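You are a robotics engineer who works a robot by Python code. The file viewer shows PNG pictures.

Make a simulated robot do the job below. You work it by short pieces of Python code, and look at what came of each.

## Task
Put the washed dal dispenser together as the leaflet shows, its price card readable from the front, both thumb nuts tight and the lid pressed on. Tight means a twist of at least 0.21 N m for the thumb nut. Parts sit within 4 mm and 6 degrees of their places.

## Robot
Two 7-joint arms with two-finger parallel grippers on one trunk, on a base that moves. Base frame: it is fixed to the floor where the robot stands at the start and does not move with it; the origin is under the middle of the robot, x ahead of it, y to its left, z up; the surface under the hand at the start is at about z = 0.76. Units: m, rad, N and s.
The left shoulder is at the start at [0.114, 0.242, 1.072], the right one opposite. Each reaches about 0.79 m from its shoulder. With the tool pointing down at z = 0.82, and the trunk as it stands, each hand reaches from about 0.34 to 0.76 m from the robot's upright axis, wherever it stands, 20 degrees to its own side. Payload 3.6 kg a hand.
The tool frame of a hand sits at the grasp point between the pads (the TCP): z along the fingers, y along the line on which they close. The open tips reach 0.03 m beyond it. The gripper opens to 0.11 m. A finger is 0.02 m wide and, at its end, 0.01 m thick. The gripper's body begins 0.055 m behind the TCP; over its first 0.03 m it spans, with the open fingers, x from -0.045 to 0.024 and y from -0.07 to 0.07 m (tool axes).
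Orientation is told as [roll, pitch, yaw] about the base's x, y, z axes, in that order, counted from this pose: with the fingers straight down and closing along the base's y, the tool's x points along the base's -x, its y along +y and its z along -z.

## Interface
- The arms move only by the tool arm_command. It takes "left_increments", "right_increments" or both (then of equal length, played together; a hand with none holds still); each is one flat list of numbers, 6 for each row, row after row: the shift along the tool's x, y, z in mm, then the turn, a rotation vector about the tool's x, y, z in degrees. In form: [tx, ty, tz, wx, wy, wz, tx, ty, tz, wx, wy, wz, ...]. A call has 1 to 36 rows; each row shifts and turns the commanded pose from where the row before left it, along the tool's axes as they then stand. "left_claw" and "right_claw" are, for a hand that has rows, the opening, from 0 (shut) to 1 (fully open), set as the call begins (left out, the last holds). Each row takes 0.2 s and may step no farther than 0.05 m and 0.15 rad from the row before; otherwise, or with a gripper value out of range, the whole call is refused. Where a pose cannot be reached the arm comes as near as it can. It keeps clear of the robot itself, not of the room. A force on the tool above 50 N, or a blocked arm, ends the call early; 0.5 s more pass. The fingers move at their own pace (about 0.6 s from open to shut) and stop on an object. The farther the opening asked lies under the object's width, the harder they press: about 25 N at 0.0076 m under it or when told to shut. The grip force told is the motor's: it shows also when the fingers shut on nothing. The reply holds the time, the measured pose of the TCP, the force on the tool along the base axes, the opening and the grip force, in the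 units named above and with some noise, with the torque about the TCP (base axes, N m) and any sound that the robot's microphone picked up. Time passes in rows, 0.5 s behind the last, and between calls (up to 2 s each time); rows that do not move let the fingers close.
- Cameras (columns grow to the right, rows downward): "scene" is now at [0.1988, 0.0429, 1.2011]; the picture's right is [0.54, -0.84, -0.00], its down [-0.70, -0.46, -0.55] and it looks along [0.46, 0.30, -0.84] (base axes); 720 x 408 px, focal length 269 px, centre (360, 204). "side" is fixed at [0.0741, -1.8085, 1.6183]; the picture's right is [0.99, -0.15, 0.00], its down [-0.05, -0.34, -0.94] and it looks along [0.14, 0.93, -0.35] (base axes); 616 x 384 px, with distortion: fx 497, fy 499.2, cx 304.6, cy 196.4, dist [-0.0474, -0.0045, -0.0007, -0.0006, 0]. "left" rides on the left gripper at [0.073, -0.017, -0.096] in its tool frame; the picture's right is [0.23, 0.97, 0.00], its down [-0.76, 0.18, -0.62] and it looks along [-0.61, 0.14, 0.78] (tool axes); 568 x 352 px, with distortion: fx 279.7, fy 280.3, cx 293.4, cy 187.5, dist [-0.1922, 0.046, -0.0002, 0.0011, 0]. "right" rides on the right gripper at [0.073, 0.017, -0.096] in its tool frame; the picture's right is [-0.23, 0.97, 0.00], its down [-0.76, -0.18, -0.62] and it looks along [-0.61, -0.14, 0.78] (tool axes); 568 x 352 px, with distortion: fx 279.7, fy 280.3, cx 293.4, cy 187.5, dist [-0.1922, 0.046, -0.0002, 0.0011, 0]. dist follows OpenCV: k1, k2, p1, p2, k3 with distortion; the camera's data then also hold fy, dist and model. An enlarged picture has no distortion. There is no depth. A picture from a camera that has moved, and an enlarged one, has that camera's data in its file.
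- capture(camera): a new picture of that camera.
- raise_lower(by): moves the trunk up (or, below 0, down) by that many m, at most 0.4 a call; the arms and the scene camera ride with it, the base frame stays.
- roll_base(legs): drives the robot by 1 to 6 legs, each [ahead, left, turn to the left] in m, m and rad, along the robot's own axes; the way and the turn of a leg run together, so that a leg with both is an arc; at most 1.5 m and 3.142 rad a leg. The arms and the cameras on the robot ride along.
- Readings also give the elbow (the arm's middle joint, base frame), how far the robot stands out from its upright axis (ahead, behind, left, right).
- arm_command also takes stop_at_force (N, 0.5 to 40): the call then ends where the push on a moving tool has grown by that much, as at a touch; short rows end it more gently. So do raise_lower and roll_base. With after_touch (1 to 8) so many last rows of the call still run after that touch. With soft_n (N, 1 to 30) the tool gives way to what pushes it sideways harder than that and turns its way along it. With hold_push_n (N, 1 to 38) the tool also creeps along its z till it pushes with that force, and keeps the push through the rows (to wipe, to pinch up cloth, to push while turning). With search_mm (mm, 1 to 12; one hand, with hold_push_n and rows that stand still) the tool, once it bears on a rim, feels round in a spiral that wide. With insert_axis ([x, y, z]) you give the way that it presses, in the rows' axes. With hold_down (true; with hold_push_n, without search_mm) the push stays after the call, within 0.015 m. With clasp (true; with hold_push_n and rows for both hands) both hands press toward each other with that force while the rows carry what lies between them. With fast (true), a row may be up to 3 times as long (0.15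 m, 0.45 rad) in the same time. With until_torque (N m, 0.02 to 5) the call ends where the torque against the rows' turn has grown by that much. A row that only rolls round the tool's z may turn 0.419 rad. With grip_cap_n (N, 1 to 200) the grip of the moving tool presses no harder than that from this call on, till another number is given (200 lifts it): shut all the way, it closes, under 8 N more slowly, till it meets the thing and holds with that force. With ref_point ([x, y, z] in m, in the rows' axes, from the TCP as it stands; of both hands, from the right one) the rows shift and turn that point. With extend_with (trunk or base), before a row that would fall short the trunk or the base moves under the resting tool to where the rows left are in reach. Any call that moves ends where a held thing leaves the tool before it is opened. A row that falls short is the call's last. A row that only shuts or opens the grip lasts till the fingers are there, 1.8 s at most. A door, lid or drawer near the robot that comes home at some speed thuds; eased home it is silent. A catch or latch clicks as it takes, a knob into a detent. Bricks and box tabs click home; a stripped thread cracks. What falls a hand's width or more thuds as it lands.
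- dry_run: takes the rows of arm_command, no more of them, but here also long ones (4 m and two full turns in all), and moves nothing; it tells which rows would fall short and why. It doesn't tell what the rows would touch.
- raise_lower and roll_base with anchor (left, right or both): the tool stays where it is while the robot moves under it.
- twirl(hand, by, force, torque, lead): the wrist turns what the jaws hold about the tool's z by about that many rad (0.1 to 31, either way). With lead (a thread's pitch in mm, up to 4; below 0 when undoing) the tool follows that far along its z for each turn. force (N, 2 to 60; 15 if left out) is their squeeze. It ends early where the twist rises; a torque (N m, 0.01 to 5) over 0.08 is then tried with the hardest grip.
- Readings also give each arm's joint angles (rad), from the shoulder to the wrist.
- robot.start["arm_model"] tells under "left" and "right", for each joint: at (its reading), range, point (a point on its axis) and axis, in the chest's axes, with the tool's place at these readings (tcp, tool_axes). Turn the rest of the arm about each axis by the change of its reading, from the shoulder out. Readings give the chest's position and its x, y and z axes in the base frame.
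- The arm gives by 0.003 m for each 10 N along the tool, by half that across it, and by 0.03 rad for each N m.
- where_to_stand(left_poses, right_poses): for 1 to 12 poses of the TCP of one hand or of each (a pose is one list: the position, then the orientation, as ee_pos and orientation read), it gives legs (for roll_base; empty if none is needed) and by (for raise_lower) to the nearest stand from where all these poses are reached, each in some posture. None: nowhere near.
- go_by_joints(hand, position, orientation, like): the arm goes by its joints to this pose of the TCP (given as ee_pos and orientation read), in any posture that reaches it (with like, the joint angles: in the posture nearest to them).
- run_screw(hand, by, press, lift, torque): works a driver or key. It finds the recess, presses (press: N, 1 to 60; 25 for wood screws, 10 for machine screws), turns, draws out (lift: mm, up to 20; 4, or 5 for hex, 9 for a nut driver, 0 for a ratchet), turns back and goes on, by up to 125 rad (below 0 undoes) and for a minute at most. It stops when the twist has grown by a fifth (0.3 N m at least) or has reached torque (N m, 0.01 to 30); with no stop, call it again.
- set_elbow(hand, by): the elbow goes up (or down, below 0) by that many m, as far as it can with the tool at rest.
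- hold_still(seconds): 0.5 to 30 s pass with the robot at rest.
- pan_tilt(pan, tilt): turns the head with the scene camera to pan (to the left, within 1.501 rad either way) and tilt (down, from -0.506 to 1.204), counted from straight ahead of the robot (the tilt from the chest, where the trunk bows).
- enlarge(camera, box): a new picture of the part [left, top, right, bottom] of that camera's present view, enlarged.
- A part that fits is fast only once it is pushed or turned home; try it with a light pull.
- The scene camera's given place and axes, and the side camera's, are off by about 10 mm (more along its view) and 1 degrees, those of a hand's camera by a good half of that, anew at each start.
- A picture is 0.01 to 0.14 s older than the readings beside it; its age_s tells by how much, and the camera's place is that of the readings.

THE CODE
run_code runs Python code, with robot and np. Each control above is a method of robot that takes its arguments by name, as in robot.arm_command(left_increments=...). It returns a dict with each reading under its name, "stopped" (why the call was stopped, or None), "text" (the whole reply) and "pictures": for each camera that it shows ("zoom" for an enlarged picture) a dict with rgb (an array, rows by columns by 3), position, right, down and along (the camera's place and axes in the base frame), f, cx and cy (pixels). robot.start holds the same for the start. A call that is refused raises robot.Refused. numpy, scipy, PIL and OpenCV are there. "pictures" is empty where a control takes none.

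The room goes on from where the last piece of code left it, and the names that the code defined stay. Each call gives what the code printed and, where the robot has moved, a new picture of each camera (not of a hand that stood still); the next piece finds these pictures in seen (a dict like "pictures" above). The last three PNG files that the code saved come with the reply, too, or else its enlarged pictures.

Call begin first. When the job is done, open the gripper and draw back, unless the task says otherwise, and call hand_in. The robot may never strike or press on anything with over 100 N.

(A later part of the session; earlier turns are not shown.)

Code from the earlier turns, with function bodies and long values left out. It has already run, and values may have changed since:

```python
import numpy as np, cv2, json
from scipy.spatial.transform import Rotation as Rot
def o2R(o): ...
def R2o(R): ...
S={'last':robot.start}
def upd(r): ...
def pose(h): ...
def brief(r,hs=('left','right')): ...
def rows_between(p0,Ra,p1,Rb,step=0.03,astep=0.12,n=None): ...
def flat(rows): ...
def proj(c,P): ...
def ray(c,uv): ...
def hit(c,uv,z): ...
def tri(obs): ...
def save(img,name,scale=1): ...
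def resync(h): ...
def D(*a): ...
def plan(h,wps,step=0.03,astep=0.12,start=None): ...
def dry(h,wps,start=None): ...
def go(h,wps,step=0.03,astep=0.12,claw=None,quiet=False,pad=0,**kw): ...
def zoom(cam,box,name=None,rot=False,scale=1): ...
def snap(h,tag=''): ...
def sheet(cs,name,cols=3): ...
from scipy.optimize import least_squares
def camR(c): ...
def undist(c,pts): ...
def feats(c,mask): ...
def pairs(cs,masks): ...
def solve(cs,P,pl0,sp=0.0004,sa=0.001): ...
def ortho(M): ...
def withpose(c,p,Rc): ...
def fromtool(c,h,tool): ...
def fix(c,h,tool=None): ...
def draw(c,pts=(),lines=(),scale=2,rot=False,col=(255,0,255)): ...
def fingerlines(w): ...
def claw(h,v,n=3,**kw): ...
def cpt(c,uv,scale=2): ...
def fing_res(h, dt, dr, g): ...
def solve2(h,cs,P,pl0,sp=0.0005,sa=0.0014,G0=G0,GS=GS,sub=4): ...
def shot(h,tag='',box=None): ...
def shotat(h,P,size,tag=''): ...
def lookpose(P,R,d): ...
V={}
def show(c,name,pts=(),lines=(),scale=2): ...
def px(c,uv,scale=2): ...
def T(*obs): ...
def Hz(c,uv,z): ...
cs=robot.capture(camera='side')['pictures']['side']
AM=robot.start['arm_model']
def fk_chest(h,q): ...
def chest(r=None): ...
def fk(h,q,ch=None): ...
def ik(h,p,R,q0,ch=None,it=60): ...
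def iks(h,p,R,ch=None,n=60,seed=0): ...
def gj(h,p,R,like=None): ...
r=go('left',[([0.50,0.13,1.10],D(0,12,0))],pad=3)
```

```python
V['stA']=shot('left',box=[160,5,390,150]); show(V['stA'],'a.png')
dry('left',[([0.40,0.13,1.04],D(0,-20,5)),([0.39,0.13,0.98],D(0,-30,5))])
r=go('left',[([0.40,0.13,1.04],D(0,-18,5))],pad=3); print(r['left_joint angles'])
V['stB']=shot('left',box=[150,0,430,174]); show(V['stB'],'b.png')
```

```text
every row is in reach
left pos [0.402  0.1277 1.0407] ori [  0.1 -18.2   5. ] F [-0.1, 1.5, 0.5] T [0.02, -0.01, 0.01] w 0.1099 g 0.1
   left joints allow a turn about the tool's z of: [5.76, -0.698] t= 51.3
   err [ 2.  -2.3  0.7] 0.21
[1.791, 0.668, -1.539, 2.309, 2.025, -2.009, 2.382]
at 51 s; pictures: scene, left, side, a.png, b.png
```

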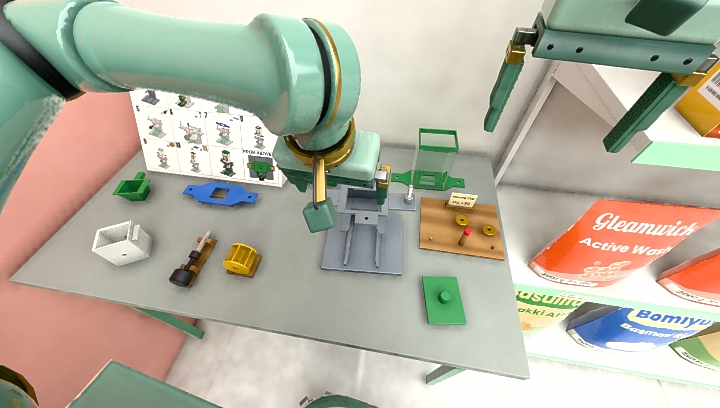

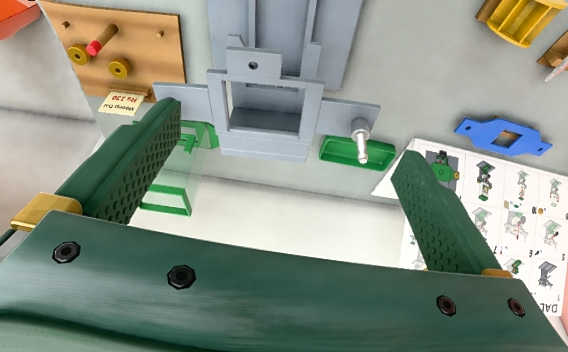

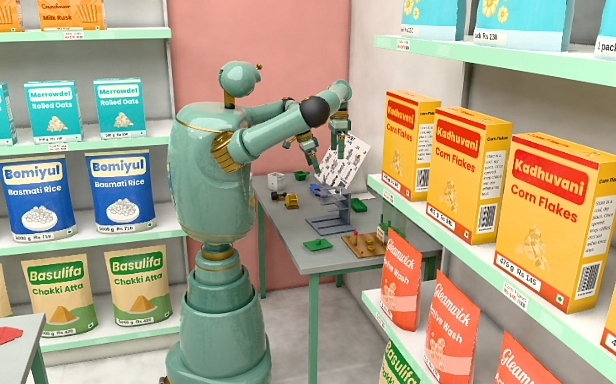

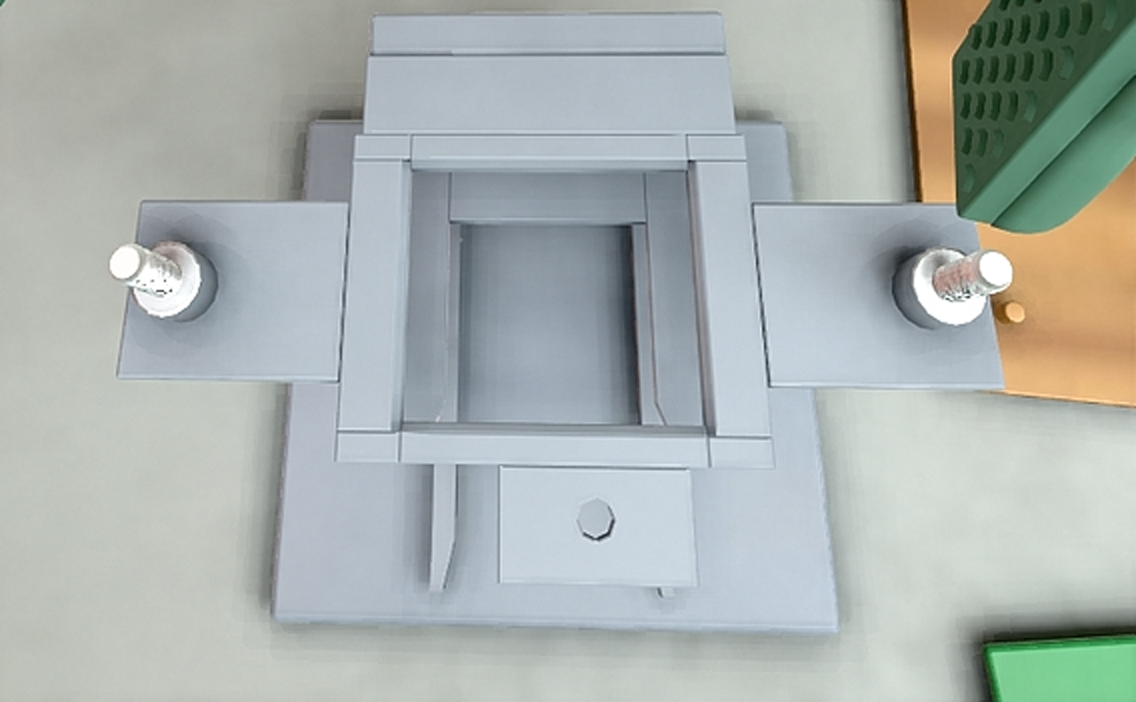

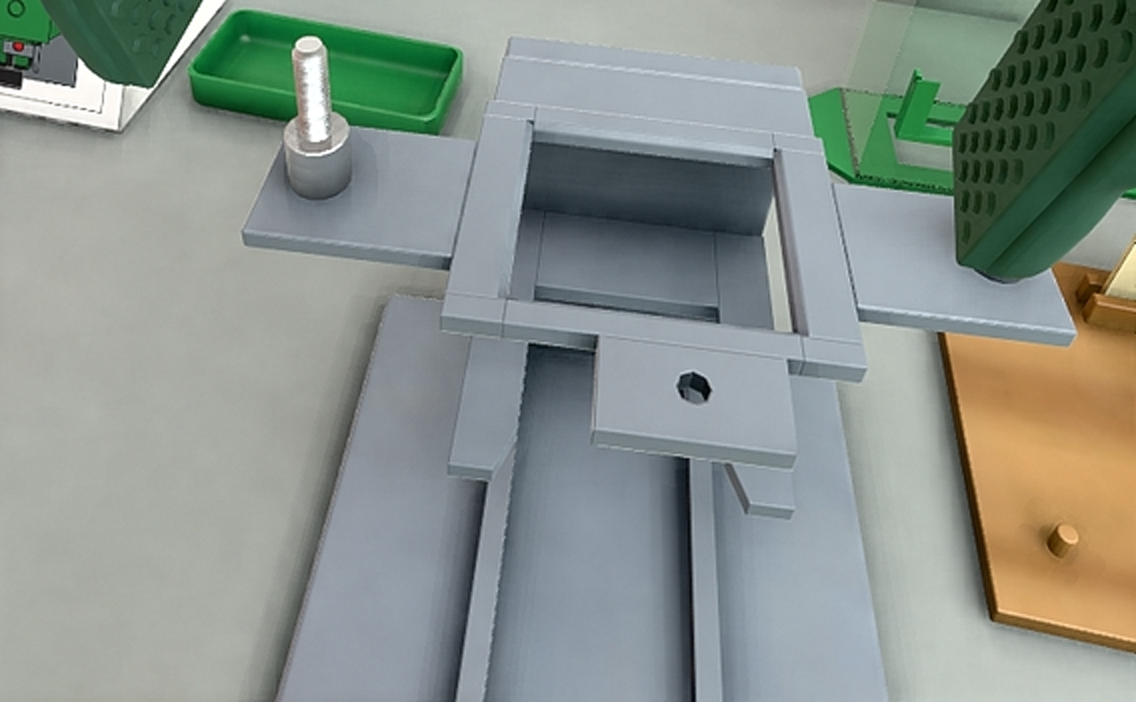

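```python
a,b=V['stA'],V['stB']
st={}
for n,u,v in [('wingLF',(117,377),(242,231)),('wingRF',(1003,387),(1077,333)),('plateFL',(335,461),(441,315)),('plateFR',(774,468),(867,367)),('lugFL',(499,583),(591,430)),('lugFR',(697,586),(796,454)),('pinhole',(596,520),(694,388)),('studL',(125,263),(309,44)),('backL',(374,14),(510,37)),('backR',(721,12),(799,67)),('iBL',(412,160),(533,121)),('iBR',(688,161),(774,148)),('iFL',(401,432),(505,298)),('iFR',(707,437),(803,337)),('baseBL',(310,122),(386,296))]:
    st[n],e=T((a,u),(b,v)); print(n,st[n],e)
r=go('left',[([0.385,0.11,0.95],D(0,-22,5))],pad=3); print(r['left_joint angles'])
V['stC']=shot('left',box=[130,0,450,198]); show(V['stC'],'b.png')
```

```text
wingLF [0.4419 0.2086 0.9193] [0.8, 0.8]
wingRF [0.4842 0.0171 0.9186] [0.8, 0.8]
plateFL [0.4372 0.1556 0.9192] [0.9, 0.9]
plateFR [0.4574 0.0637 0.9194] [0.7, 0.7]
lugFL [0.4235 0.1165 0.9187] [0.4, 0.4]
lugFR [0.4325 0.0766 0.9191] [0.6, 0.6]
pinhole [0.4393 0.0987 0.9195] [0.7, 0.7]
studL [0.4635 0.1997 0.9631] [0.9, 0.9]
backL [0.5372 0.1747 0.9182] [0.8, 0.8]
backR [0.5562 0.0877 0.9191] [1.1, 1.1]
iBL [0.5031 0.1557 0.9194] [0.6, 0.6]
iBR [0.5173 0.0908 0.9198] [0.8, 0.8]
iFL [0.4459 0.1433 0.92  ] [0.5, 0.5]
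iFR [0.46   0.078  0.9194] [1.0, 1.0]
baseBL [0.5342 0.2187 0.7739] [0.1, 0.1]
left pos [0.3839 0.1096 0.9497] ori [ -0.1 -22.1   4.9] F [0.7, 1.4, -0.2] T [0.03, -0.01, -0.01] w 0.1099 g 0.0
   left joints allow a turn about the tool's z of: [5.585, -0.349] t= 52.8
   err [-1.1 -0.4 -0.3] 0.17
[1.543, 0.59, -1.674, 2.346, 1.628, -2.007, 2.515]
at 53 s; pictures: scene, left, side, b.png
```

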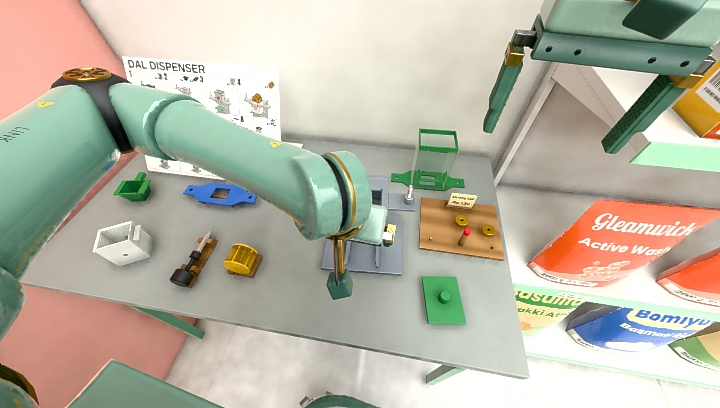

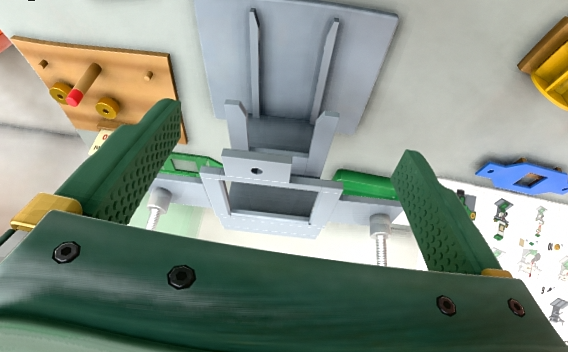

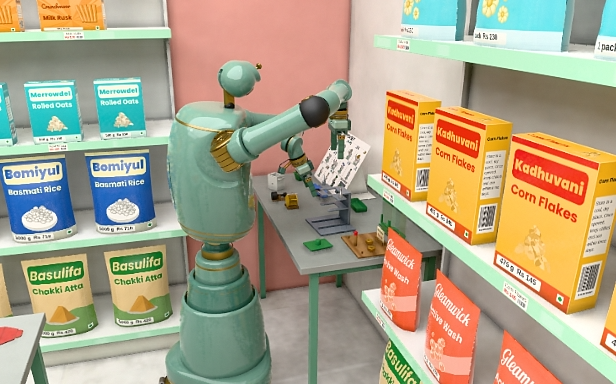

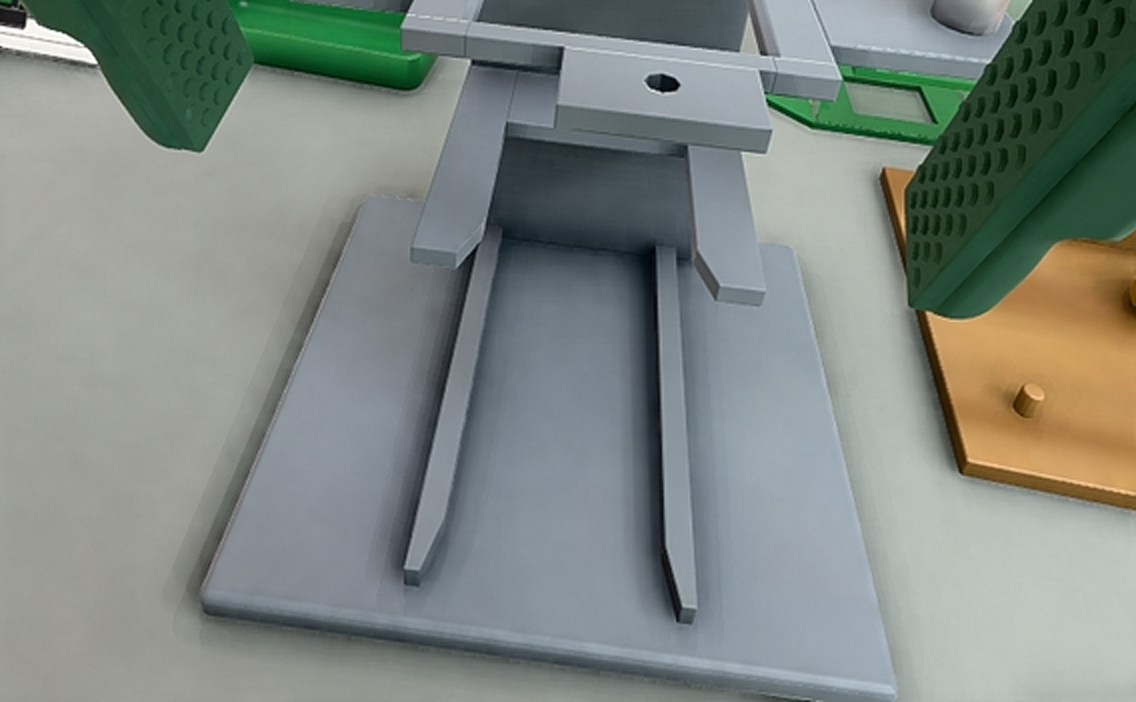

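```python
c=V['stC']
yaw=np.radians(12.45)
def Rz(a): return Rot.from_euler('z',a).as_matrix()
SR=Rz(yaw)
sL=Hz(a,(125,263),0.9631); sR=Hz(a,(993,270),0.9631); print(sL,sR,np.linalg.norm(sL-sR),np.degrees(np.arctan2(sR[0]-sL[0],sL[1]-sR[1])))
SO=np.r_[((sL+sR)/2)[:2],0]
def toS(P): return (np.array(P)-SO)@SR
def W(u,v,z): return SO+SR@np.array([u,v,z])
print('SO',SO)
for n in st: print(n,np.round(toS(st[n])*1000,1))
def TS(n,*obs):
    P,e=T(*obs); print(n,np.round(toS(P)*1000,1),e); return P
TS('pinhole',(a,(596,520)),(b,(694,388)),(c,(662,83)))
TS('pinhole ac',(a,(596,520)),(c,(662,83)))
TS('lugFL',(a,(499,583)),(c,(555,104)))
TS('lugFR',(a,(697,586)),(c,(772,128)))
TS('lugFL under',(b,(592,443)),(c,(555,127)))
TS('forkL out',(b,(448,462)),(c,(411,248)))
TS('forkL in',(b,(491,467)),(c,(456,252)))
TS('forkR out',(b,(795,508)),(c,(765,290)))
TS('forkR in',(b,(750,504)),(c,(719,286)))
TS('fork backL',(a,(450,220)),(b,(536,286)),(c,(506,122)))
TS('fork backR',(a,(647,222)),(b,(719,307)))
TS('railL tip',(a,(430,590)),(c,(405,569)))
TS('baseFL',(a,(274,612)),(c,(203,592)))
TS('baseFR',(a,(838,626)),(c,(895,683)))
for n,uv,z in [('forkL cham',(484,226),0.845),('forkR cham',(695,246),0.845),('rail L',(445,520),0.783),('rail R',(664,545),0.783),('railLback',(502,228),0.783),('railRback',(656,246),0.783),('wall',(503,238),0.773),('wall',(655,252),0.773)]:
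    print(n,np.round(toS(Hz(c,uv,z))*1000,1))
```

```text
[0.4632 0.2007 0.9631] [0.4996 0.0357 0.9631] 0.16892929627327588 12.440969310372651
SO [0.4814 0.1182 0.    ]
wingLF [-19.1  96.8 919.3]
wingRF [-19.1 -99.4 918.6]
plateFL [-35.1  46.  919.2]
plateFR [-35.2 -48.1 919.4]
lugFL [-56.9  10.8 918.7]
lugFR [-56.8 -30.1 919.1]
pinhole [-45.3  -9.9 919.5]
studL [  0.   83.5 963.1]
backL [ 66.7  43.2 918.2]
backR [ 66.4 -45.9 919.1]
iBL [ 29.3  31.9 919.4]
iBR [ 29.1 -34.5 919.8]
iFL [-29.3  32.1 920. ]
iFR [-29.6 -34.6 919.4]
baseBL [ 73.2  86.7 773.9]
pinhole [-44.9 -10.1 916.3] [0.9, 1.6, 1.0]
pinhole ac [-45.5  -9.6 915.5] [0.2, 0.2]
lugFL [-57.2  11.3 915.3] [0.0, 0.0]
lugFR [-57.  -30.3 915.5] [0.4, 0.4]
lugFL under [-53.   10.2 907. ] [0.8, 0.8]
forkL out [-26.8  45.2 842.8] [1.0, 1.0]
forkL in [-26.8  33.2 843.3] [0.8, 0.8]
forkR out [-27.2 -49.5 843.5] [0.6, 0.6]
forkR in [-27.6 -37.3 843.4] [0.7, 0.7]
fork backL [ 26.7  27.2 849.9] [0.9, 1.7, 1.0]
fork backR [ 25.1 -30.1 854.9] [0.7, 0.7]
railL tip [-73.7  36.8 776.5] [0.0, 0.0]
baseFL [-81.5  87.4 768.3] [0.2, 0.2]
baseFR [-81.5 -89.6 769.6] [0.0, 0.0]
forkL cham [-17.7  27.9 845. ]
forkR cham [-15.4 -30.8 845. ]
rail L [-63.6  28.4 783. ]
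rail R [-62.6 -30.  783. ]
railLback [ 48.9  28.  783. ]
railRback [ 49.4 -31.1 783. ]
wall [ 54.2  27.7 773. ]
wall [ 56.7 -32.4 773. ]
at 53 s; pictures: none, as the robot has not moved
```

```python
def perturb(c,e):
    """e: shift (m, world) and turn (rad, world) about the TCP"""
    Q=Rot.from_rotvec(e[3:]).as_matrix(); p=c['tool'][0]
    return withpose(c,p+Q@(c['position']-p)+e[:3],Q@camR(c))
def fitmodel(obs,model,x0,sx=None,sp=0.0007,sa=0.0018,spx=1.5,verbose=True):
    keys=list(x0); n=len(obs); k=len(keys); v0=np.array([x0[a] for a in keys],float)
    sig=np.array([(sx or {}).get(a,1e3) for a in keys])
    def parts(x):
        M=model(dict(zip(keys,x[:k]))); e=x[k:].reshape(n,6); out=[]
        for (c,o),ee in zip(obs,e):
            cc=perturb(c,ee*np.r_[[sp]*3,[sa]*3])
            out.append((proj(cc,np.array([M[a] for a in o]))-np.array([px(c,o[a]) for a in o]))*2)
        return out
    def res(x): return np.concatenate([p.ravel()/spx for p in parts(x)]+[x[k:],(x[:k]-v0)/sig])
    s=least_squares(res,np.r_[v0,np.zeros(6*n)],x_scale='jac',loss='soft_l1',f_scale=2)
    sd=np.sqrt(np.diag(np.linalg.inv(s.jac.T@s.jac)))
    if verbose:
        print({a:(round(float(v),2),round(float(d),2)) for a,v,d in zip(keys,s.x,sd)})
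        for (c,o),p,e in zip(obs,parts(s.x),s.x[k:].reshape(n,6)):
            print(' view err mm',np.round(e[:3]*sp*1000,2),'deg',np.round(np.degrees(e[3:]*sa),2),'rms',round(float(np.sqrt((p**2).mean())),1),{a:np.round(q).tolist() for a,q in zip(o,p) if np.abs(q).max()>4})
    return dict(zip(keys,s.x[:k])),[perturb(c,e*np.r_[[sp]*3,[sa]*3]) for (c,o),e in zip(obs,s.x[k:].reshape(n,6))]
def standlocal(x):
    zt=x['zt']; M={}
    for s,n in ((1,'L'),(-1,'R')):
        M['wingF'+n]=(-x['wu'],s*x['wv'],zt); M['wingB'+n]=(x['wu'],s*x['wv'],zt); M['plateF'+n]=(-x['pu'],s*x['pv'],zt); M['plateB'+n]=(x['pu'],s*x['pv'],zt)
        M['plateU'+n]=(-x['pu'],s*x['pv'],zt-x['th'])
        M['iB'+n]=(x['iu'],s*x['iv'],zt); M['iF'+n]=(-x['iu'],s*x['iv'],zt); M['stud'+n]=(0,s*x['sv'],zt+x['sh']); M['back'+n]=(x['bu'],s*x['bv'],zt)
        M['forkO'+n]=(-x['fu'],s*x['fo'],x['zf']); M['forkI'+n]=(-x['fu'],s*x['fi'],x['zf']); M['forkB'+n]=(x['fb'],s*x['fv'],x['zf']); M['forkC'+n]=(-x['fc'],s*x['fv'],x['zf'])
        M['forkU'+n]=(-x['fu'],s*x['fo'],x['zf']-x['fth'])
        M['railT'+n]=(-x['ru'],s*x['ro'],x['zr']); M['railU'+n]=(-x['ru'],s*x['ro'],x['zb']); M['railC'+n]=(-x['rc'],s*x['rv'],x['zr']); M['railB'+n]=(x['rb'],s*x['rv'],x['zr'])
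    M['lugFL']=(-x['lu'],x['hv']+x['lw'],zt); M['lugFR']=(-x['lu'],x['hv']-x['lw'],zt); M['pin']=(-x['hu'],x['hv'],zt)
    return M
def standmodel(x):
    R=Rz(np.radians(x['yaw'])); O=np.array([x['x'],x['y'],0])
    return {k:(O+R@np.array(v))/1000 for k,v in standlocal(x).items()}
X0=dict(x=481,y=118,yaw=12.45,zt=917,wu=19,wv=98,pu=35,pv=47,th=6,iu=29.3,iv=33.3,sv=84.5,sh=44,bu=66.5,bv=44.5,fu=27,fo=47,fi=35,zf=845,fb=26,fv=29,fc=16,fth=6,ru=74,ro=36,zr=780,zb=770,rc=63,rv=29,rb=49,lu=57,hv=-10,lw=20.5,hu=45.5)
oA=dict(wingFL=(117,377),wingFR=(1003,387),wingBL=(141,201),plateFL=(335,461),plateFR=(774,468),plateBL=(356,135),plateBR=(744,135),lugFL=(499,583),lugFR=(697,586),pin=(596,520),studL=(125,263),studR=(993,270),backL=(374,14),backR=(721,12),iBL=(412,160),iBR=(688,161),iFL=(401,432),iFR=(707,437),forkBL=(450,220),forkBR=(647,222),railTL=(430,590),forkCR=(657,402))
oB=dict(wingFL=(242,231),wingFR=(1077,333),plateFL=(441,315),plateFR=(867,367),plateUL=(442,329),plateUR=(863,381),lugFL=(591,430),lugFR=(796,454),pin=(694,388),studL=(309,44),backL=(510,37),backR=(799,67),iBL=(533,121),iBR=(774,148),iFL=(505,298),iFR=(803,337),forkOL=(448,462),forkIL=(491,467),forkOR=(795,508),forkIR=(750,504),forkBL=(536,286),forkBR=(719,307),forkUR=(793,518))
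oC=dict(pin=(662,83),lugFL=(555,104),lugFR=(772,128),plateFL=(401,26),plateFR=(842,78),plateUL=(402,49),plateUR=(837,100),forkOL=(411,248),forkIL=(456,252),forkOR=(765,290),forkIR=(719,286),forkBL=(506,122),forkCL=(484,226),forkCR=(695,246),forkUL=(412,262),forkUR=(762,305),railTL=(405,569),railTR=(696,609),railUL=(405,584),railUR=(693,623),railCL=(445,520),railCR=(664,545),railBL=(502,228),railBR=(656,246))
SX,cams=fitmodel([(V['stA'],oA),(V['stB'],oB),(V['stC'],oC)],standmodel,X0)
```

```text
{'x': (482.22, 0.73), 'y': (117.23, 0.48), 'yaw': (12.39, 0.09), 'zt': (916.3, 0.94), 'wu': (19.41, 0.19), 'wv': (99.15, 0.46), 'pu': (35.59, 0.2), 'pv': (47.67, 0.24), 'th': (5.35, 0.28), 'iu': (29.68, 0.19), 'iv': (33.75, 0.2), 'sv': (85.53, 0.45), 'sh': (44.04, 0.53), 'bu': (66.93, 0.41), 'bv': (44.94, 0.29), 'fu': (33.13, 0.38), 'fo': (45.82, 0.29), 'fi': (34.12, 0.27), 'zf': (850.02, 1.3), 'fb': (25.72, 0.37), 'fv': (28.78, 0.22), 'fc': (21.64, 0.38), 'fth': (5.22, 0.41), 'ru': (74.08, 0.49), 'ro': (37.68, 0.31), 'zr': (777.96, 1.92), 'zb': (771.08, 1.99), 'rc': (59.6, 0.66), 'rv': (29.99, 0.33), 'rb': (55.37, 1.21), 'lu': (57.55, 0.29), 'hv': (-8.63, 0.15), 'lw': (20.77, 0.17), 'hu': (45.85, 0.29)}
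 view err mm [ 0.3  -0.76  0.22] deg [ 0.05  0.01 -0.07] rms 1.0 {}
 view err mm [-1.36  0.61 -0.68] deg [0.06 0.09 0.08] rms 1.0 {}
 view err mm [0.79 0.11 0.42] deg [ 0.05 -0.02  0.01] rms 1.1 {'forkCR': [-1.0, -4.0]}
at 53 s; pictures: none, as the robot has not moved
```

```python
def setstand(X):
    global SR,SO,SYAW
    SYAW=X['yaw']; SR=Rz(np.radians(SYAW)); SO=np.array([X['x'],X['y'],0])/1000
setstand(SX)
def Wm(u,v,z): return W(u/1000,v/1000,z/1000)
print(Hz(V['stB'],(190,73),0.785),Hz(V['stB'],(463,52),0.785))
wp=[([0.40,0.13,1.06],D(0,-10,5)),([0.50,0.27,1.06],D(0,-10,5)),([0.585,0.285,0.95],D(0,-10,8))]
dry('left',wp)
r=go('left',wp,pad=3); print(r['left_joint angles'])
V['t1']=shotat('left',[0.65,0.32,0.775],0.2); show(V['t1'],'a.png')
```

```text
[0.6095 0.3597 0.785 ] [0.6753 0.2424 0.785 ]
every row is in reach
left pos [0.5853 0.2866 0.9477] ori [  0.3 -10.    7.8] F [-0.9, 0.4, -0.1] T [0.02, 0.0, 0.0] w 0.1099 g 0.0
   left joints allow a turn about the tool's z of: [4.363, -1.571] t= 56.6
   err [ 0.3  1.6 -2.3] 0.32
[1.417, 0.757, -1.297, 1.459, 1.789, -1.806, 1.37]
at 57 s; pictures: scene, left, side, a.png
```

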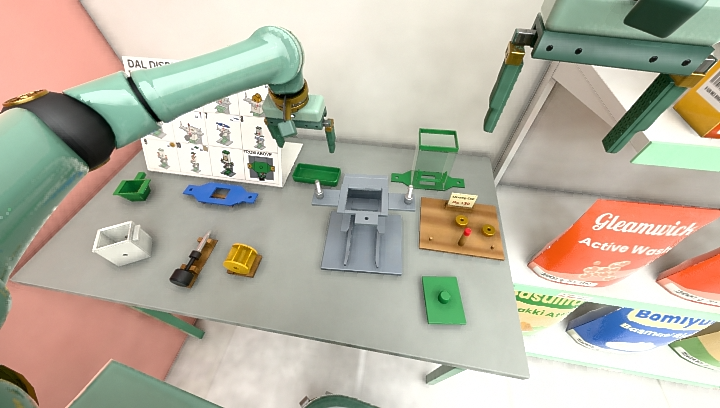

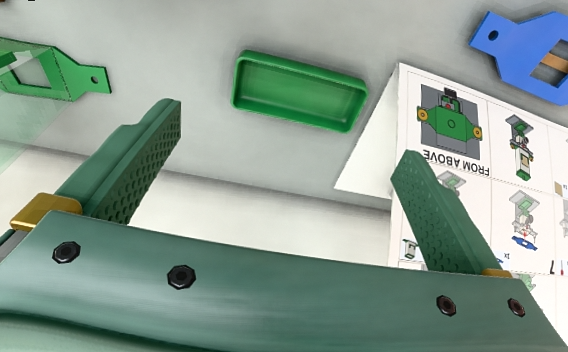

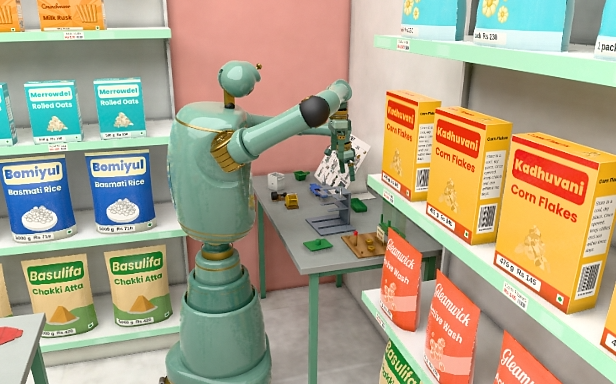

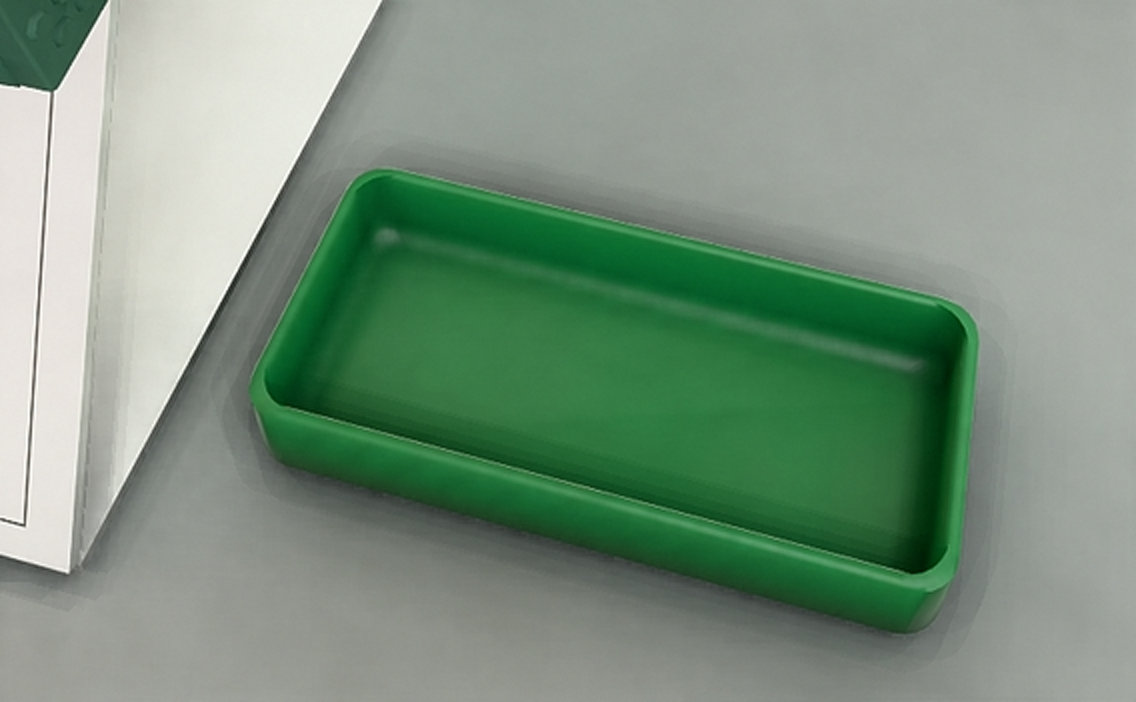

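```python
c=V['t1']
for z in (0.782,0.786):
    print(z,[Hz(c,uv,z)[:2] for uv in [(400,169),(945,298),(345,190),(252,385),(977,330),(957,565),(275,414),(910,586)]])
print([Hz(c,uv,0.7625)[:2] for uv in [(290,467),(900,633)]])
print('leaflet corner',Hz(c,(72,573),0.762),Hz(c,(380,0),0.762))
def boxlines(C,yawdeg,L,Wd,z0,z1):
    R=Rz(np.radians(yawdeg)); pts=lambda z:[np.array([C[0],C[1],0])+R@np.array([a*L/2,b*Wd/2,z]) for a,b in ((1,1),(1,-1),(-1,-1),(-1,1),(1,1))]
    A,B=pts(z0),pts(z1); return [A,B]+[[A[i],B[i]] for i in range(4)]
```

```text
0.782 [array([0.6653, 0.3655]), array([0.6779, 0.253 ]), array([0.6563, 0.3733]), array([0.6121, 0.3671]), array([0.6733, 0.2458]), array([0.6278, 0.2404]), array([0.6088, 0.3603]), array([0.6215, 0.247 ])]
0.786 [array([0.6627, 0.3637]), array([0.6751, 0.2531]), array([0.6539, 0.3714]), array([0.6104, 0.3653]), array([0.6705, 0.246 ]), array([0.6258, 0.2407]), array([0.6071, 0.3586]), array([0.6196, 0.2472])]
[array([0.6087, 0.3601]), array([0.622 , 0.2458])]
leaflet corner [0.5778 0.3856 0.762 ] [0.7231 0.4039 0.762 ]
at 57 s; pictures: none, as the robot has not moved
```

```python
TRc=np.array([0.6430,0.3063,0]); TRy=96.4
show(V['t1'],'a.png',lines=boxlines(TRc,TRy,0.126,0.057,0.761,0.783))
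g=TRc+Rz(np.radians(TRy))@np.array([-0.047,0,0]); g[2]=0.801
print(g)
dry('left',[([0.62,0.26,0.95],D(0,0,50)),([g[0],g[1],0.93],D(0,0,TRy)),(g,None)])
ch0=chest(robot.start)
for chh in (chest(),ch0):
    print('--')
    for m,q,e in iks('left',g,D(0,0,TRy),chh,n=40)[:5]: print(round(m,2),np.round(q,2),e)
```

```text
[0.6482 0.2596 0.801 ]
left hand would fall short: row 3 (row 3: the arm is stretched; short by 0.021 m and 0.0 rad; the last pose is in reach with the trunk moved by -0.1 m; with extend_with the robot looks for a place from which the rows are in reach)
--
--
0.35 [ 2.    0.48 -2.22  1.11 -1.54  1.35 -1.34] [0.401  0.3631 1.1006]
0.24 [ 1.16  0.14 -0.17  1.11  2.3   2.63 -2.45] [0.3737 0.279  0.901 ]
0.23 [ 1.16 -0.07  0.19  1.11  1.83  2.63 -2.71] [0.3756 0.2235 0.9004]
0.2 [ 1.45  0.52 -1.1   1.11 -2.67  2.03 -1.64] [0.3821 0.373  0.9786]
0.15 [ 1.24 -0.25  0.54  1.11  0.33 -2.45  2.27] [0.3803 0.1762 0.9197]
at 57 s; pictures: scene, side, a.png
```

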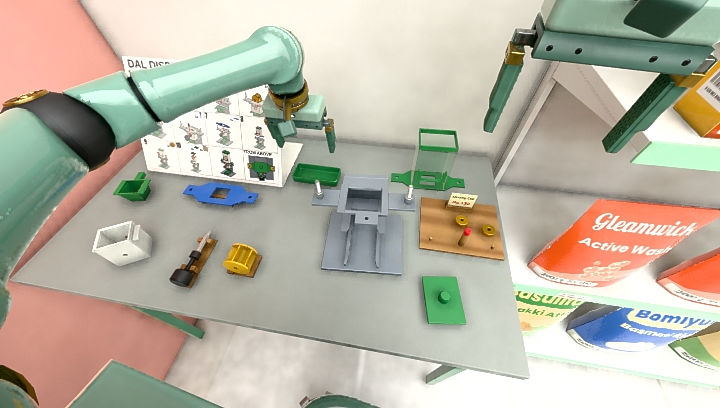

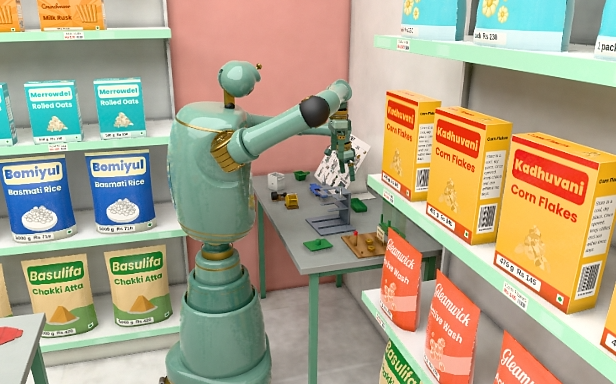

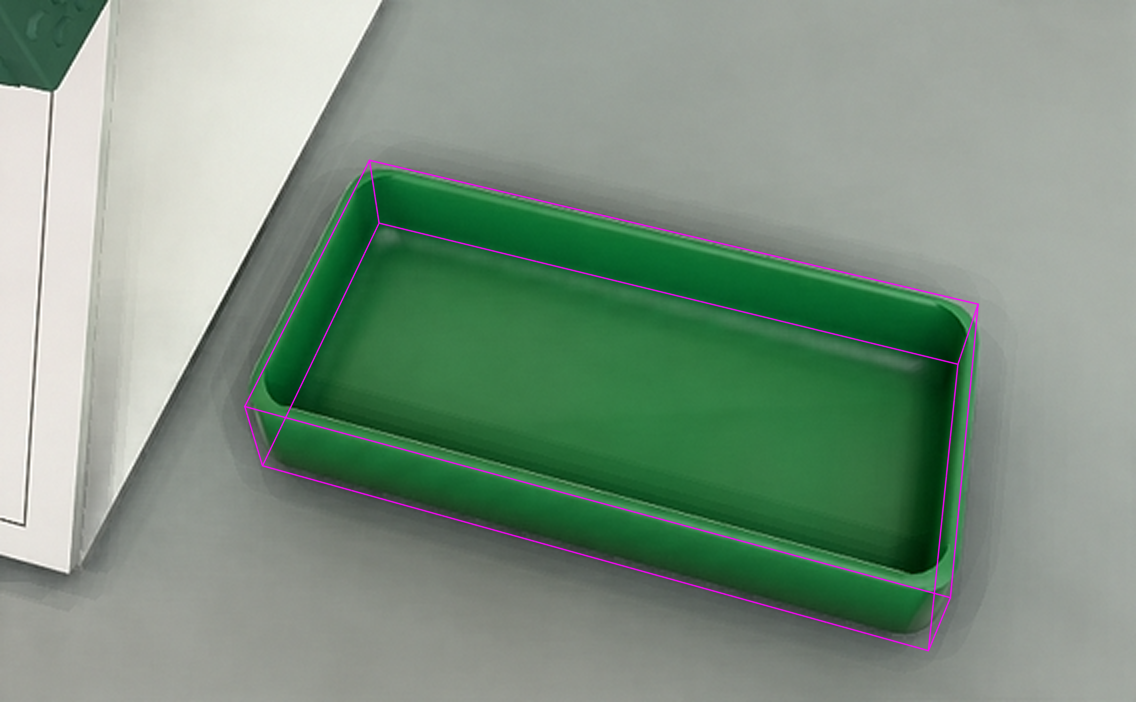

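```python
def perr(h,p,R):
    P,Q=pose(h); return (P-np.array(p))*1000,np.degrees(Rot.from_matrix(Q@R.T).as_rotvec())
def mv(h,wps,step=0.03,astep=0.12,claw=None,fine=2,tol=0.5,atol=0.25,pad=1,quiet=False,**kw):
    """move through waypoints from the measured pose, then trim the error"""
    rows,end=plan(h,wps,step,astep,start=pose(h)); rows+=[[0]*6]*pad; bad=False
    while rows:
        ch,rows=rows[:36],rows[36:]
        a={h+'_increments':flat(ch)}
        if claw is not None: a[h+'_claw']=claw
        r=upd(robot.arm_command(**a,**kw))
        if r.get('stopped') or 'out of reach' in r['text']: bad=True; break
    e,ea=perr(h,*end)
    if not bad and np.linalg.norm(e)<8:
        for i in range(fine):
            if np.linalg.norm(e)<tol and np.linalg.norm(ea)<atol: break
            rows,_=plan(h,[end],step,astep,start=pose(h))
            r=upd(robot.arm_command(**{h+'_increments':flat(rows+[[0]*6])}))
            e,ea=perr(h,*end)
    resync(h)
    if not quiet or bad: brief(r,(h,)); print('   err',np.round(e,1),np.round(ea,2),'q',r[h+'_joint angles'])
    r['bad']=bad or np.linalg.norm(e)>8
    return r
def dry(h,wps):
    rows,_=plan(h,wps,step=10,astep=3.0,start=pose(h))
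    r=robot.dry_run(**{h+'_increments':flat(rows)}); print(r['text']); return 'every row' in r['text']
def trunk(by,**kw):
    r=upd(robot.raise_lower(by=by,**kw)); resync('left');resync('right'); brief(r); print(r['trunk travel left (down, up)'],r['chest position']); return r
r=mv('left',[([0.60,0.27,1.07],D(0,0,30))],fine=0)
r=trunk(-0.1)
wp=[([g[0],g[1],0.95],D(0,0,TRy)),([g[0],g[1],0.86],None)]
if dry('left',wp+[(g,None)]):
    r=mv('left',wp,claw=0.75); print(r['left_elbow'])
    V['t2']=shot('left'); show(V['t2'],'a.png',lines=boxlines(TRc,TRy,0.127,0.056,0.761,0.783))
```

```text
left pos [0.6001 0.2681 1.0693] ori [-0.1  0.  30.2] F [0.5, 0.3, 0.2] T [0.0, 0.01, 0.01] w 0.1099 g 0.0
   left joints allow a turn about the tool's z of: [5.236, -1.571] t= 58.1
   err [ 0.1 -1.9 -0.7] [-0.1  -0.06  0.19] q [1.752, 0.599, -1.41, 1.159, 2.292, -2.18, 1.852]
left pos [0.5993 0.2691 0.9733] ori [-0.3 -0.5 30.1] F [0.2, 1.0, 0.4] T [0.05, 0.0, 0.0] w 0.1099 g 0.2
right pos [ 0.4498 -0.1     1.0649] ori [ 0.2 -0.3  0. ] F [0.1, -0.1, -0.2] T [0.0, -0.03, 0.0] w 0.1097 g 0.1
[-0.207, 0.556] [0.0869, 0.0003, 1.0938]
every row is in reach
left pos [0.6484 0.2581 0.8601] ori [-0.2 -0.1 96.4] F [0.8, 0.4, 0.1] T [0.04, -0.02, 0.04] w 0.0826 g 0.0
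   left joints allow a turn about the tool's z of: [5.934, -0.349] t= 64.0
   err [ 0.2 -1.5  0.1] [ 0.13 -0.16  0.03] q [1.871, 0.546, -1.817, 1.103, 2.217, -1.674, 2.73]
[0.3911, 0.379, 1.0948]
at 64 s; pictures: scene, right, left, side, a.png
```

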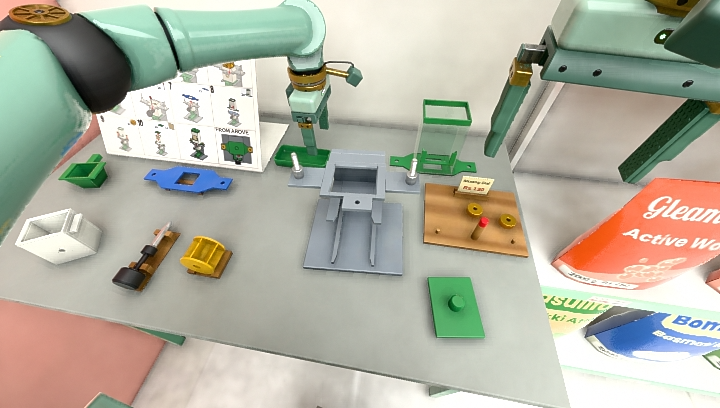

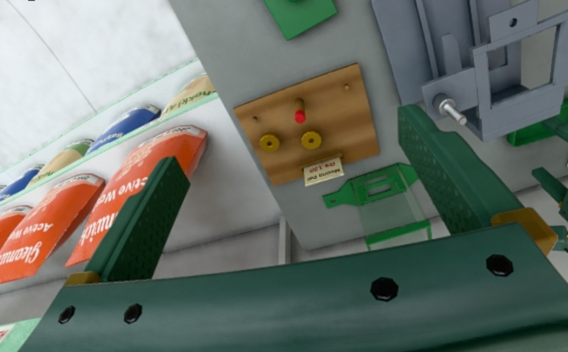

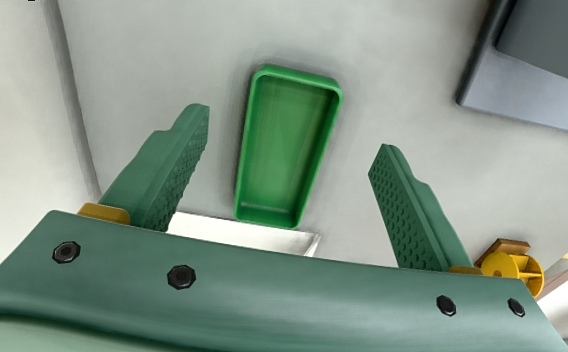

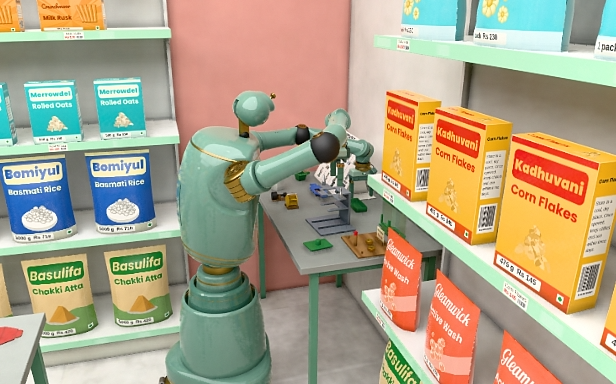

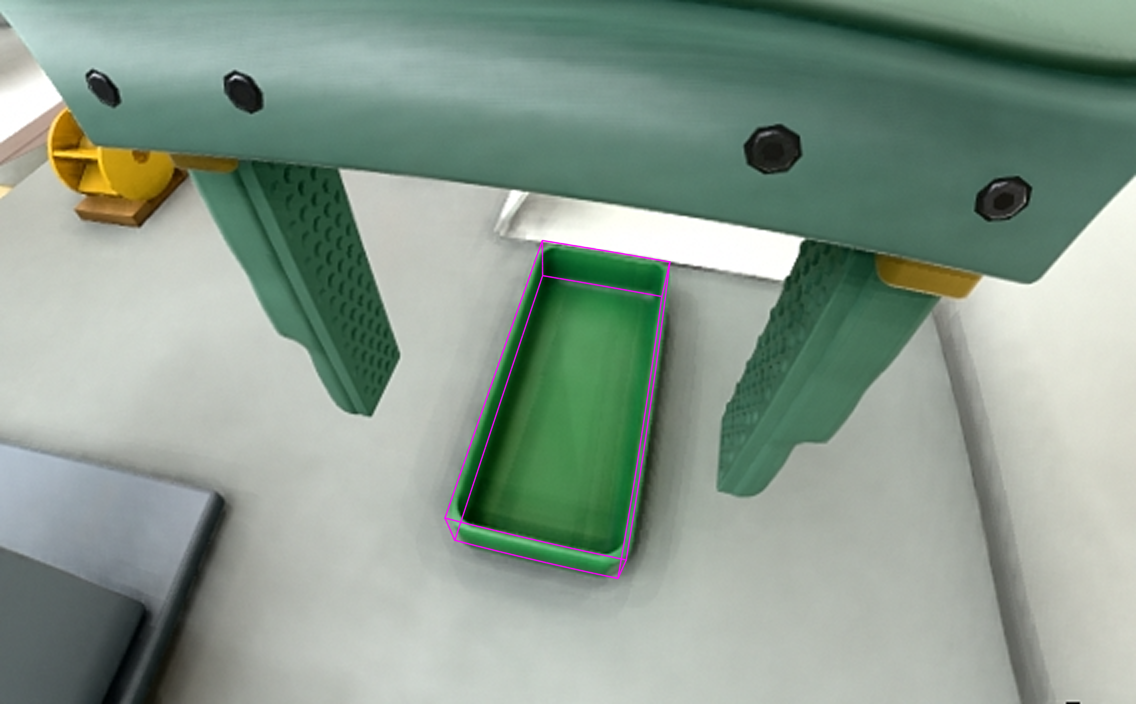

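```python
def rel(h,d=(0,0,0),w=(0,0,0),n=1,pad=1,claw=None,**kw):
    """world shift d (mm) and world turn w (deg), in n rows"""
    p,R=pose(h); rows=rows_between(p,R,p+np.array(d)/1000,Rot.from_rotvec(np.radians(w)).as_matrix()@R,n=n)+[[0]*6]*pad
    a={h+'_increments':flat(rows)}
    if claw is not None: a[h+'_claw']=claw
    return upd(robot.arm_command(**a,**kw))
for d in [(0,0,0),(0,1.5,0),(0,1.5,0),(0,0,0),(0,1.5,0),(0,-1.5,0),(0,-1.5,0),(0,-1.5,0),(1,0,0),(-1,0,0),(0,0,1),(0,0,-1)]:
    p0=pose('left')[0]; r=rel('left',d); print(d,np.round((pose('left')[0]-p0)*1000,1),pose('left')[0],r['left_joint angles'])
```

```text
(0, 0, 0) [0. 0. 0.] [0.6484 0.2581 0.8601] [1.871, 0.546, -1.817, 1.103, 2.217, -1.674, 2.73]
(0, 1.5, 0) [ 0.2  1.9 -0.4] [0.6486 0.26   0.8597] [1.869, 0.546, -1.815, 1.1, 2.215, -1.674, 2.724]
(0, 1.5, 0) [0.6 1.3 0. ] [0.6492 0.2613 0.8597] [1.869, 0.548, -1.815, 1.096, 2.217, -1.676, 2.721]
(0, 0, 0) [0.  0.1 0. ] [0.6492 0.2614 0.8597] [1.869, 0.548, -1.815, 1.096, 2.217, -1.676, 2.721]
(0, 1.5, 0) [ 0.9 -0.1 -0.8] [0.6501 0.2613 0.8589] [1.869, 0.55, -1.815, 1.096, 2.215, -1.674, 2.719]
(0, -1.5, 0) [-0.8 -0.9  1.3] [0.6493 0.2604 0.8602] [1.869, 0.548, -1.815, 1.098, 2.215, -1.676, 2.721]
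(0, -1.5, 0) [ 1.5 -0.5 -1. ] [0.6508 0.2599 0.8592] [1.868, 0.546, -1.815, 1.098, 2.215, -1.674, 2.723]
(0, -1.5, 0) [-0.8 -1.5  0.3] [0.65   0.2584 0.8595] [1.869, 0.543, -1.815, 1.1, 2.215, -1.674, 2.728]
(1, 0, 0) [ 0.9 -0.7 -0.1] [0.6509 0.2577 0.8594] [1.868, 0.538, -1.813, 1.087, 2.217, -1.676, 2.723]
(-1, 0, 0) [-0.5 -0.4  0.2] [0.6504 0.2573 0.8596] [1.869, 0.539, -1.813, 1.091, 2.217, -1.676, 2.724]
(0, 0, 1) [-0.2  0.2  2.1] [0.6502 0.2575 0.8617] [1.871, 0.541, -1.813, 1.094, 2.218, -1.679, 2.728]
(0, 0, -1) [-0.7 -0.1 -2. ] [0.6495 0.2574 0.8597] [1.869, 0.541, -1.815, 1.096, 2.215, -1.676, 2.728]
at 70 s; pictures: scene, side
```

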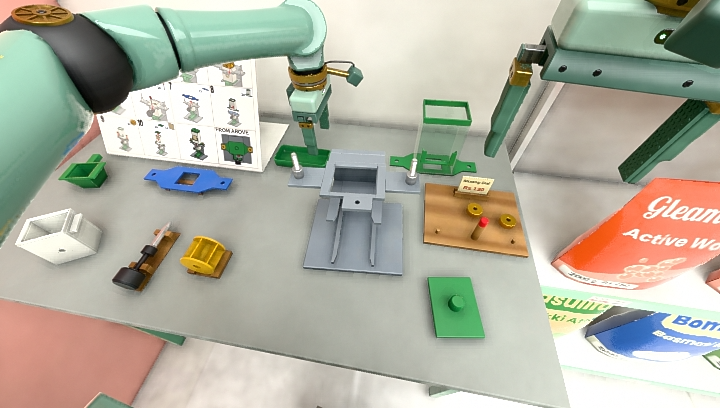

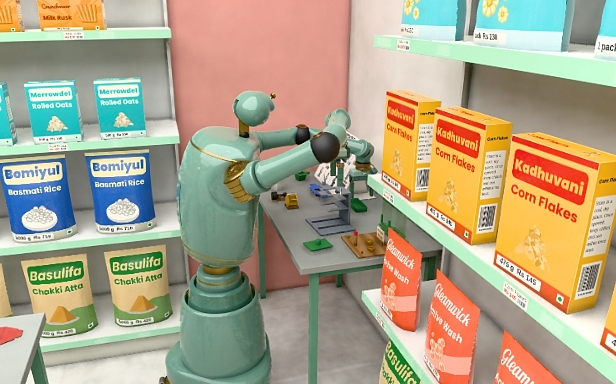

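```python
import functools
_mv=mv
def mv(h,wps,**kw):
    kw.setdefault('tol',1.3); kw.setdefault('atol',0.4); kw.setdefault('fine',1); return _mv(h,wps,**kw)
r=mv('left',[(g,D(0,0,TRy))],step=0.015,stop_at_force=8)
r=claw('left',0.0,n=6,grip_cap_n=25); brief(r,('left',))
Ptool=pose('left')
r=mv('left',[(g+[0,0,0.04],None)],step=0.01,fine=0)
V['t3']=shot('left')
def intool(P,tool=None,h='left'):
    p,R=tool or pose(h); return (np.array(P)-p)@R
def fromT(P,tool=None,h='left'):
    p,R=tool or pose(h); return np.array(P)@R.T+p
trayT=[intool(L,Ptool) for L in boxlines(TRc,TRy,0.127,0.056,0.761,0.783)]
show(V['t3'],'a.png',lines=[fromT(L) for L in trayT])
```

```text
left pos [0.646  0.2607 0.8026] ori [-0.2  0.3 96.4] F [0.4, -0.4, 0.1] T [0.01, 0.01, 0.0] w 0.0826 g 0.0
   left joints allow a turn about the tool's z of: [5.76, -0.349] t= 73.9
   err [-2.2  1.1  1.6] [-0.32 -0.21 -0.03] q [1.754, 0.534, -1.806, 1.061, 2.117, -1.553, 2.66]
left pos [0.648  0.2605 0.8011] ori [-0.1  0.3 96.4] F [0.9, -0.5, 1.9] T [0.01, -0.01, 0.0] w 0.0021 g 24.9
   left joints allow a turn about the tool's z of: [5.76, -0.349] t= 75.7
left pos [0.6489 0.2597 0.842 ] ori [-0.2  0.5 96.4] F [-0.9, -0.7, -0.2] T [0.01, -0.01, 0.0] w 0.0021 g 25.3
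   left joints allow a turn about the tool's z of: [5.934, -0.349] t= 76.8
   err [0.7 0.1 1. ] [-0.1  -0.13  0.  ] q [1.833, 0.541, -1.822, 1.084, 2.19, -1.621, 2.693]
at 77 s; pictures: scene, left, side, a.png
```

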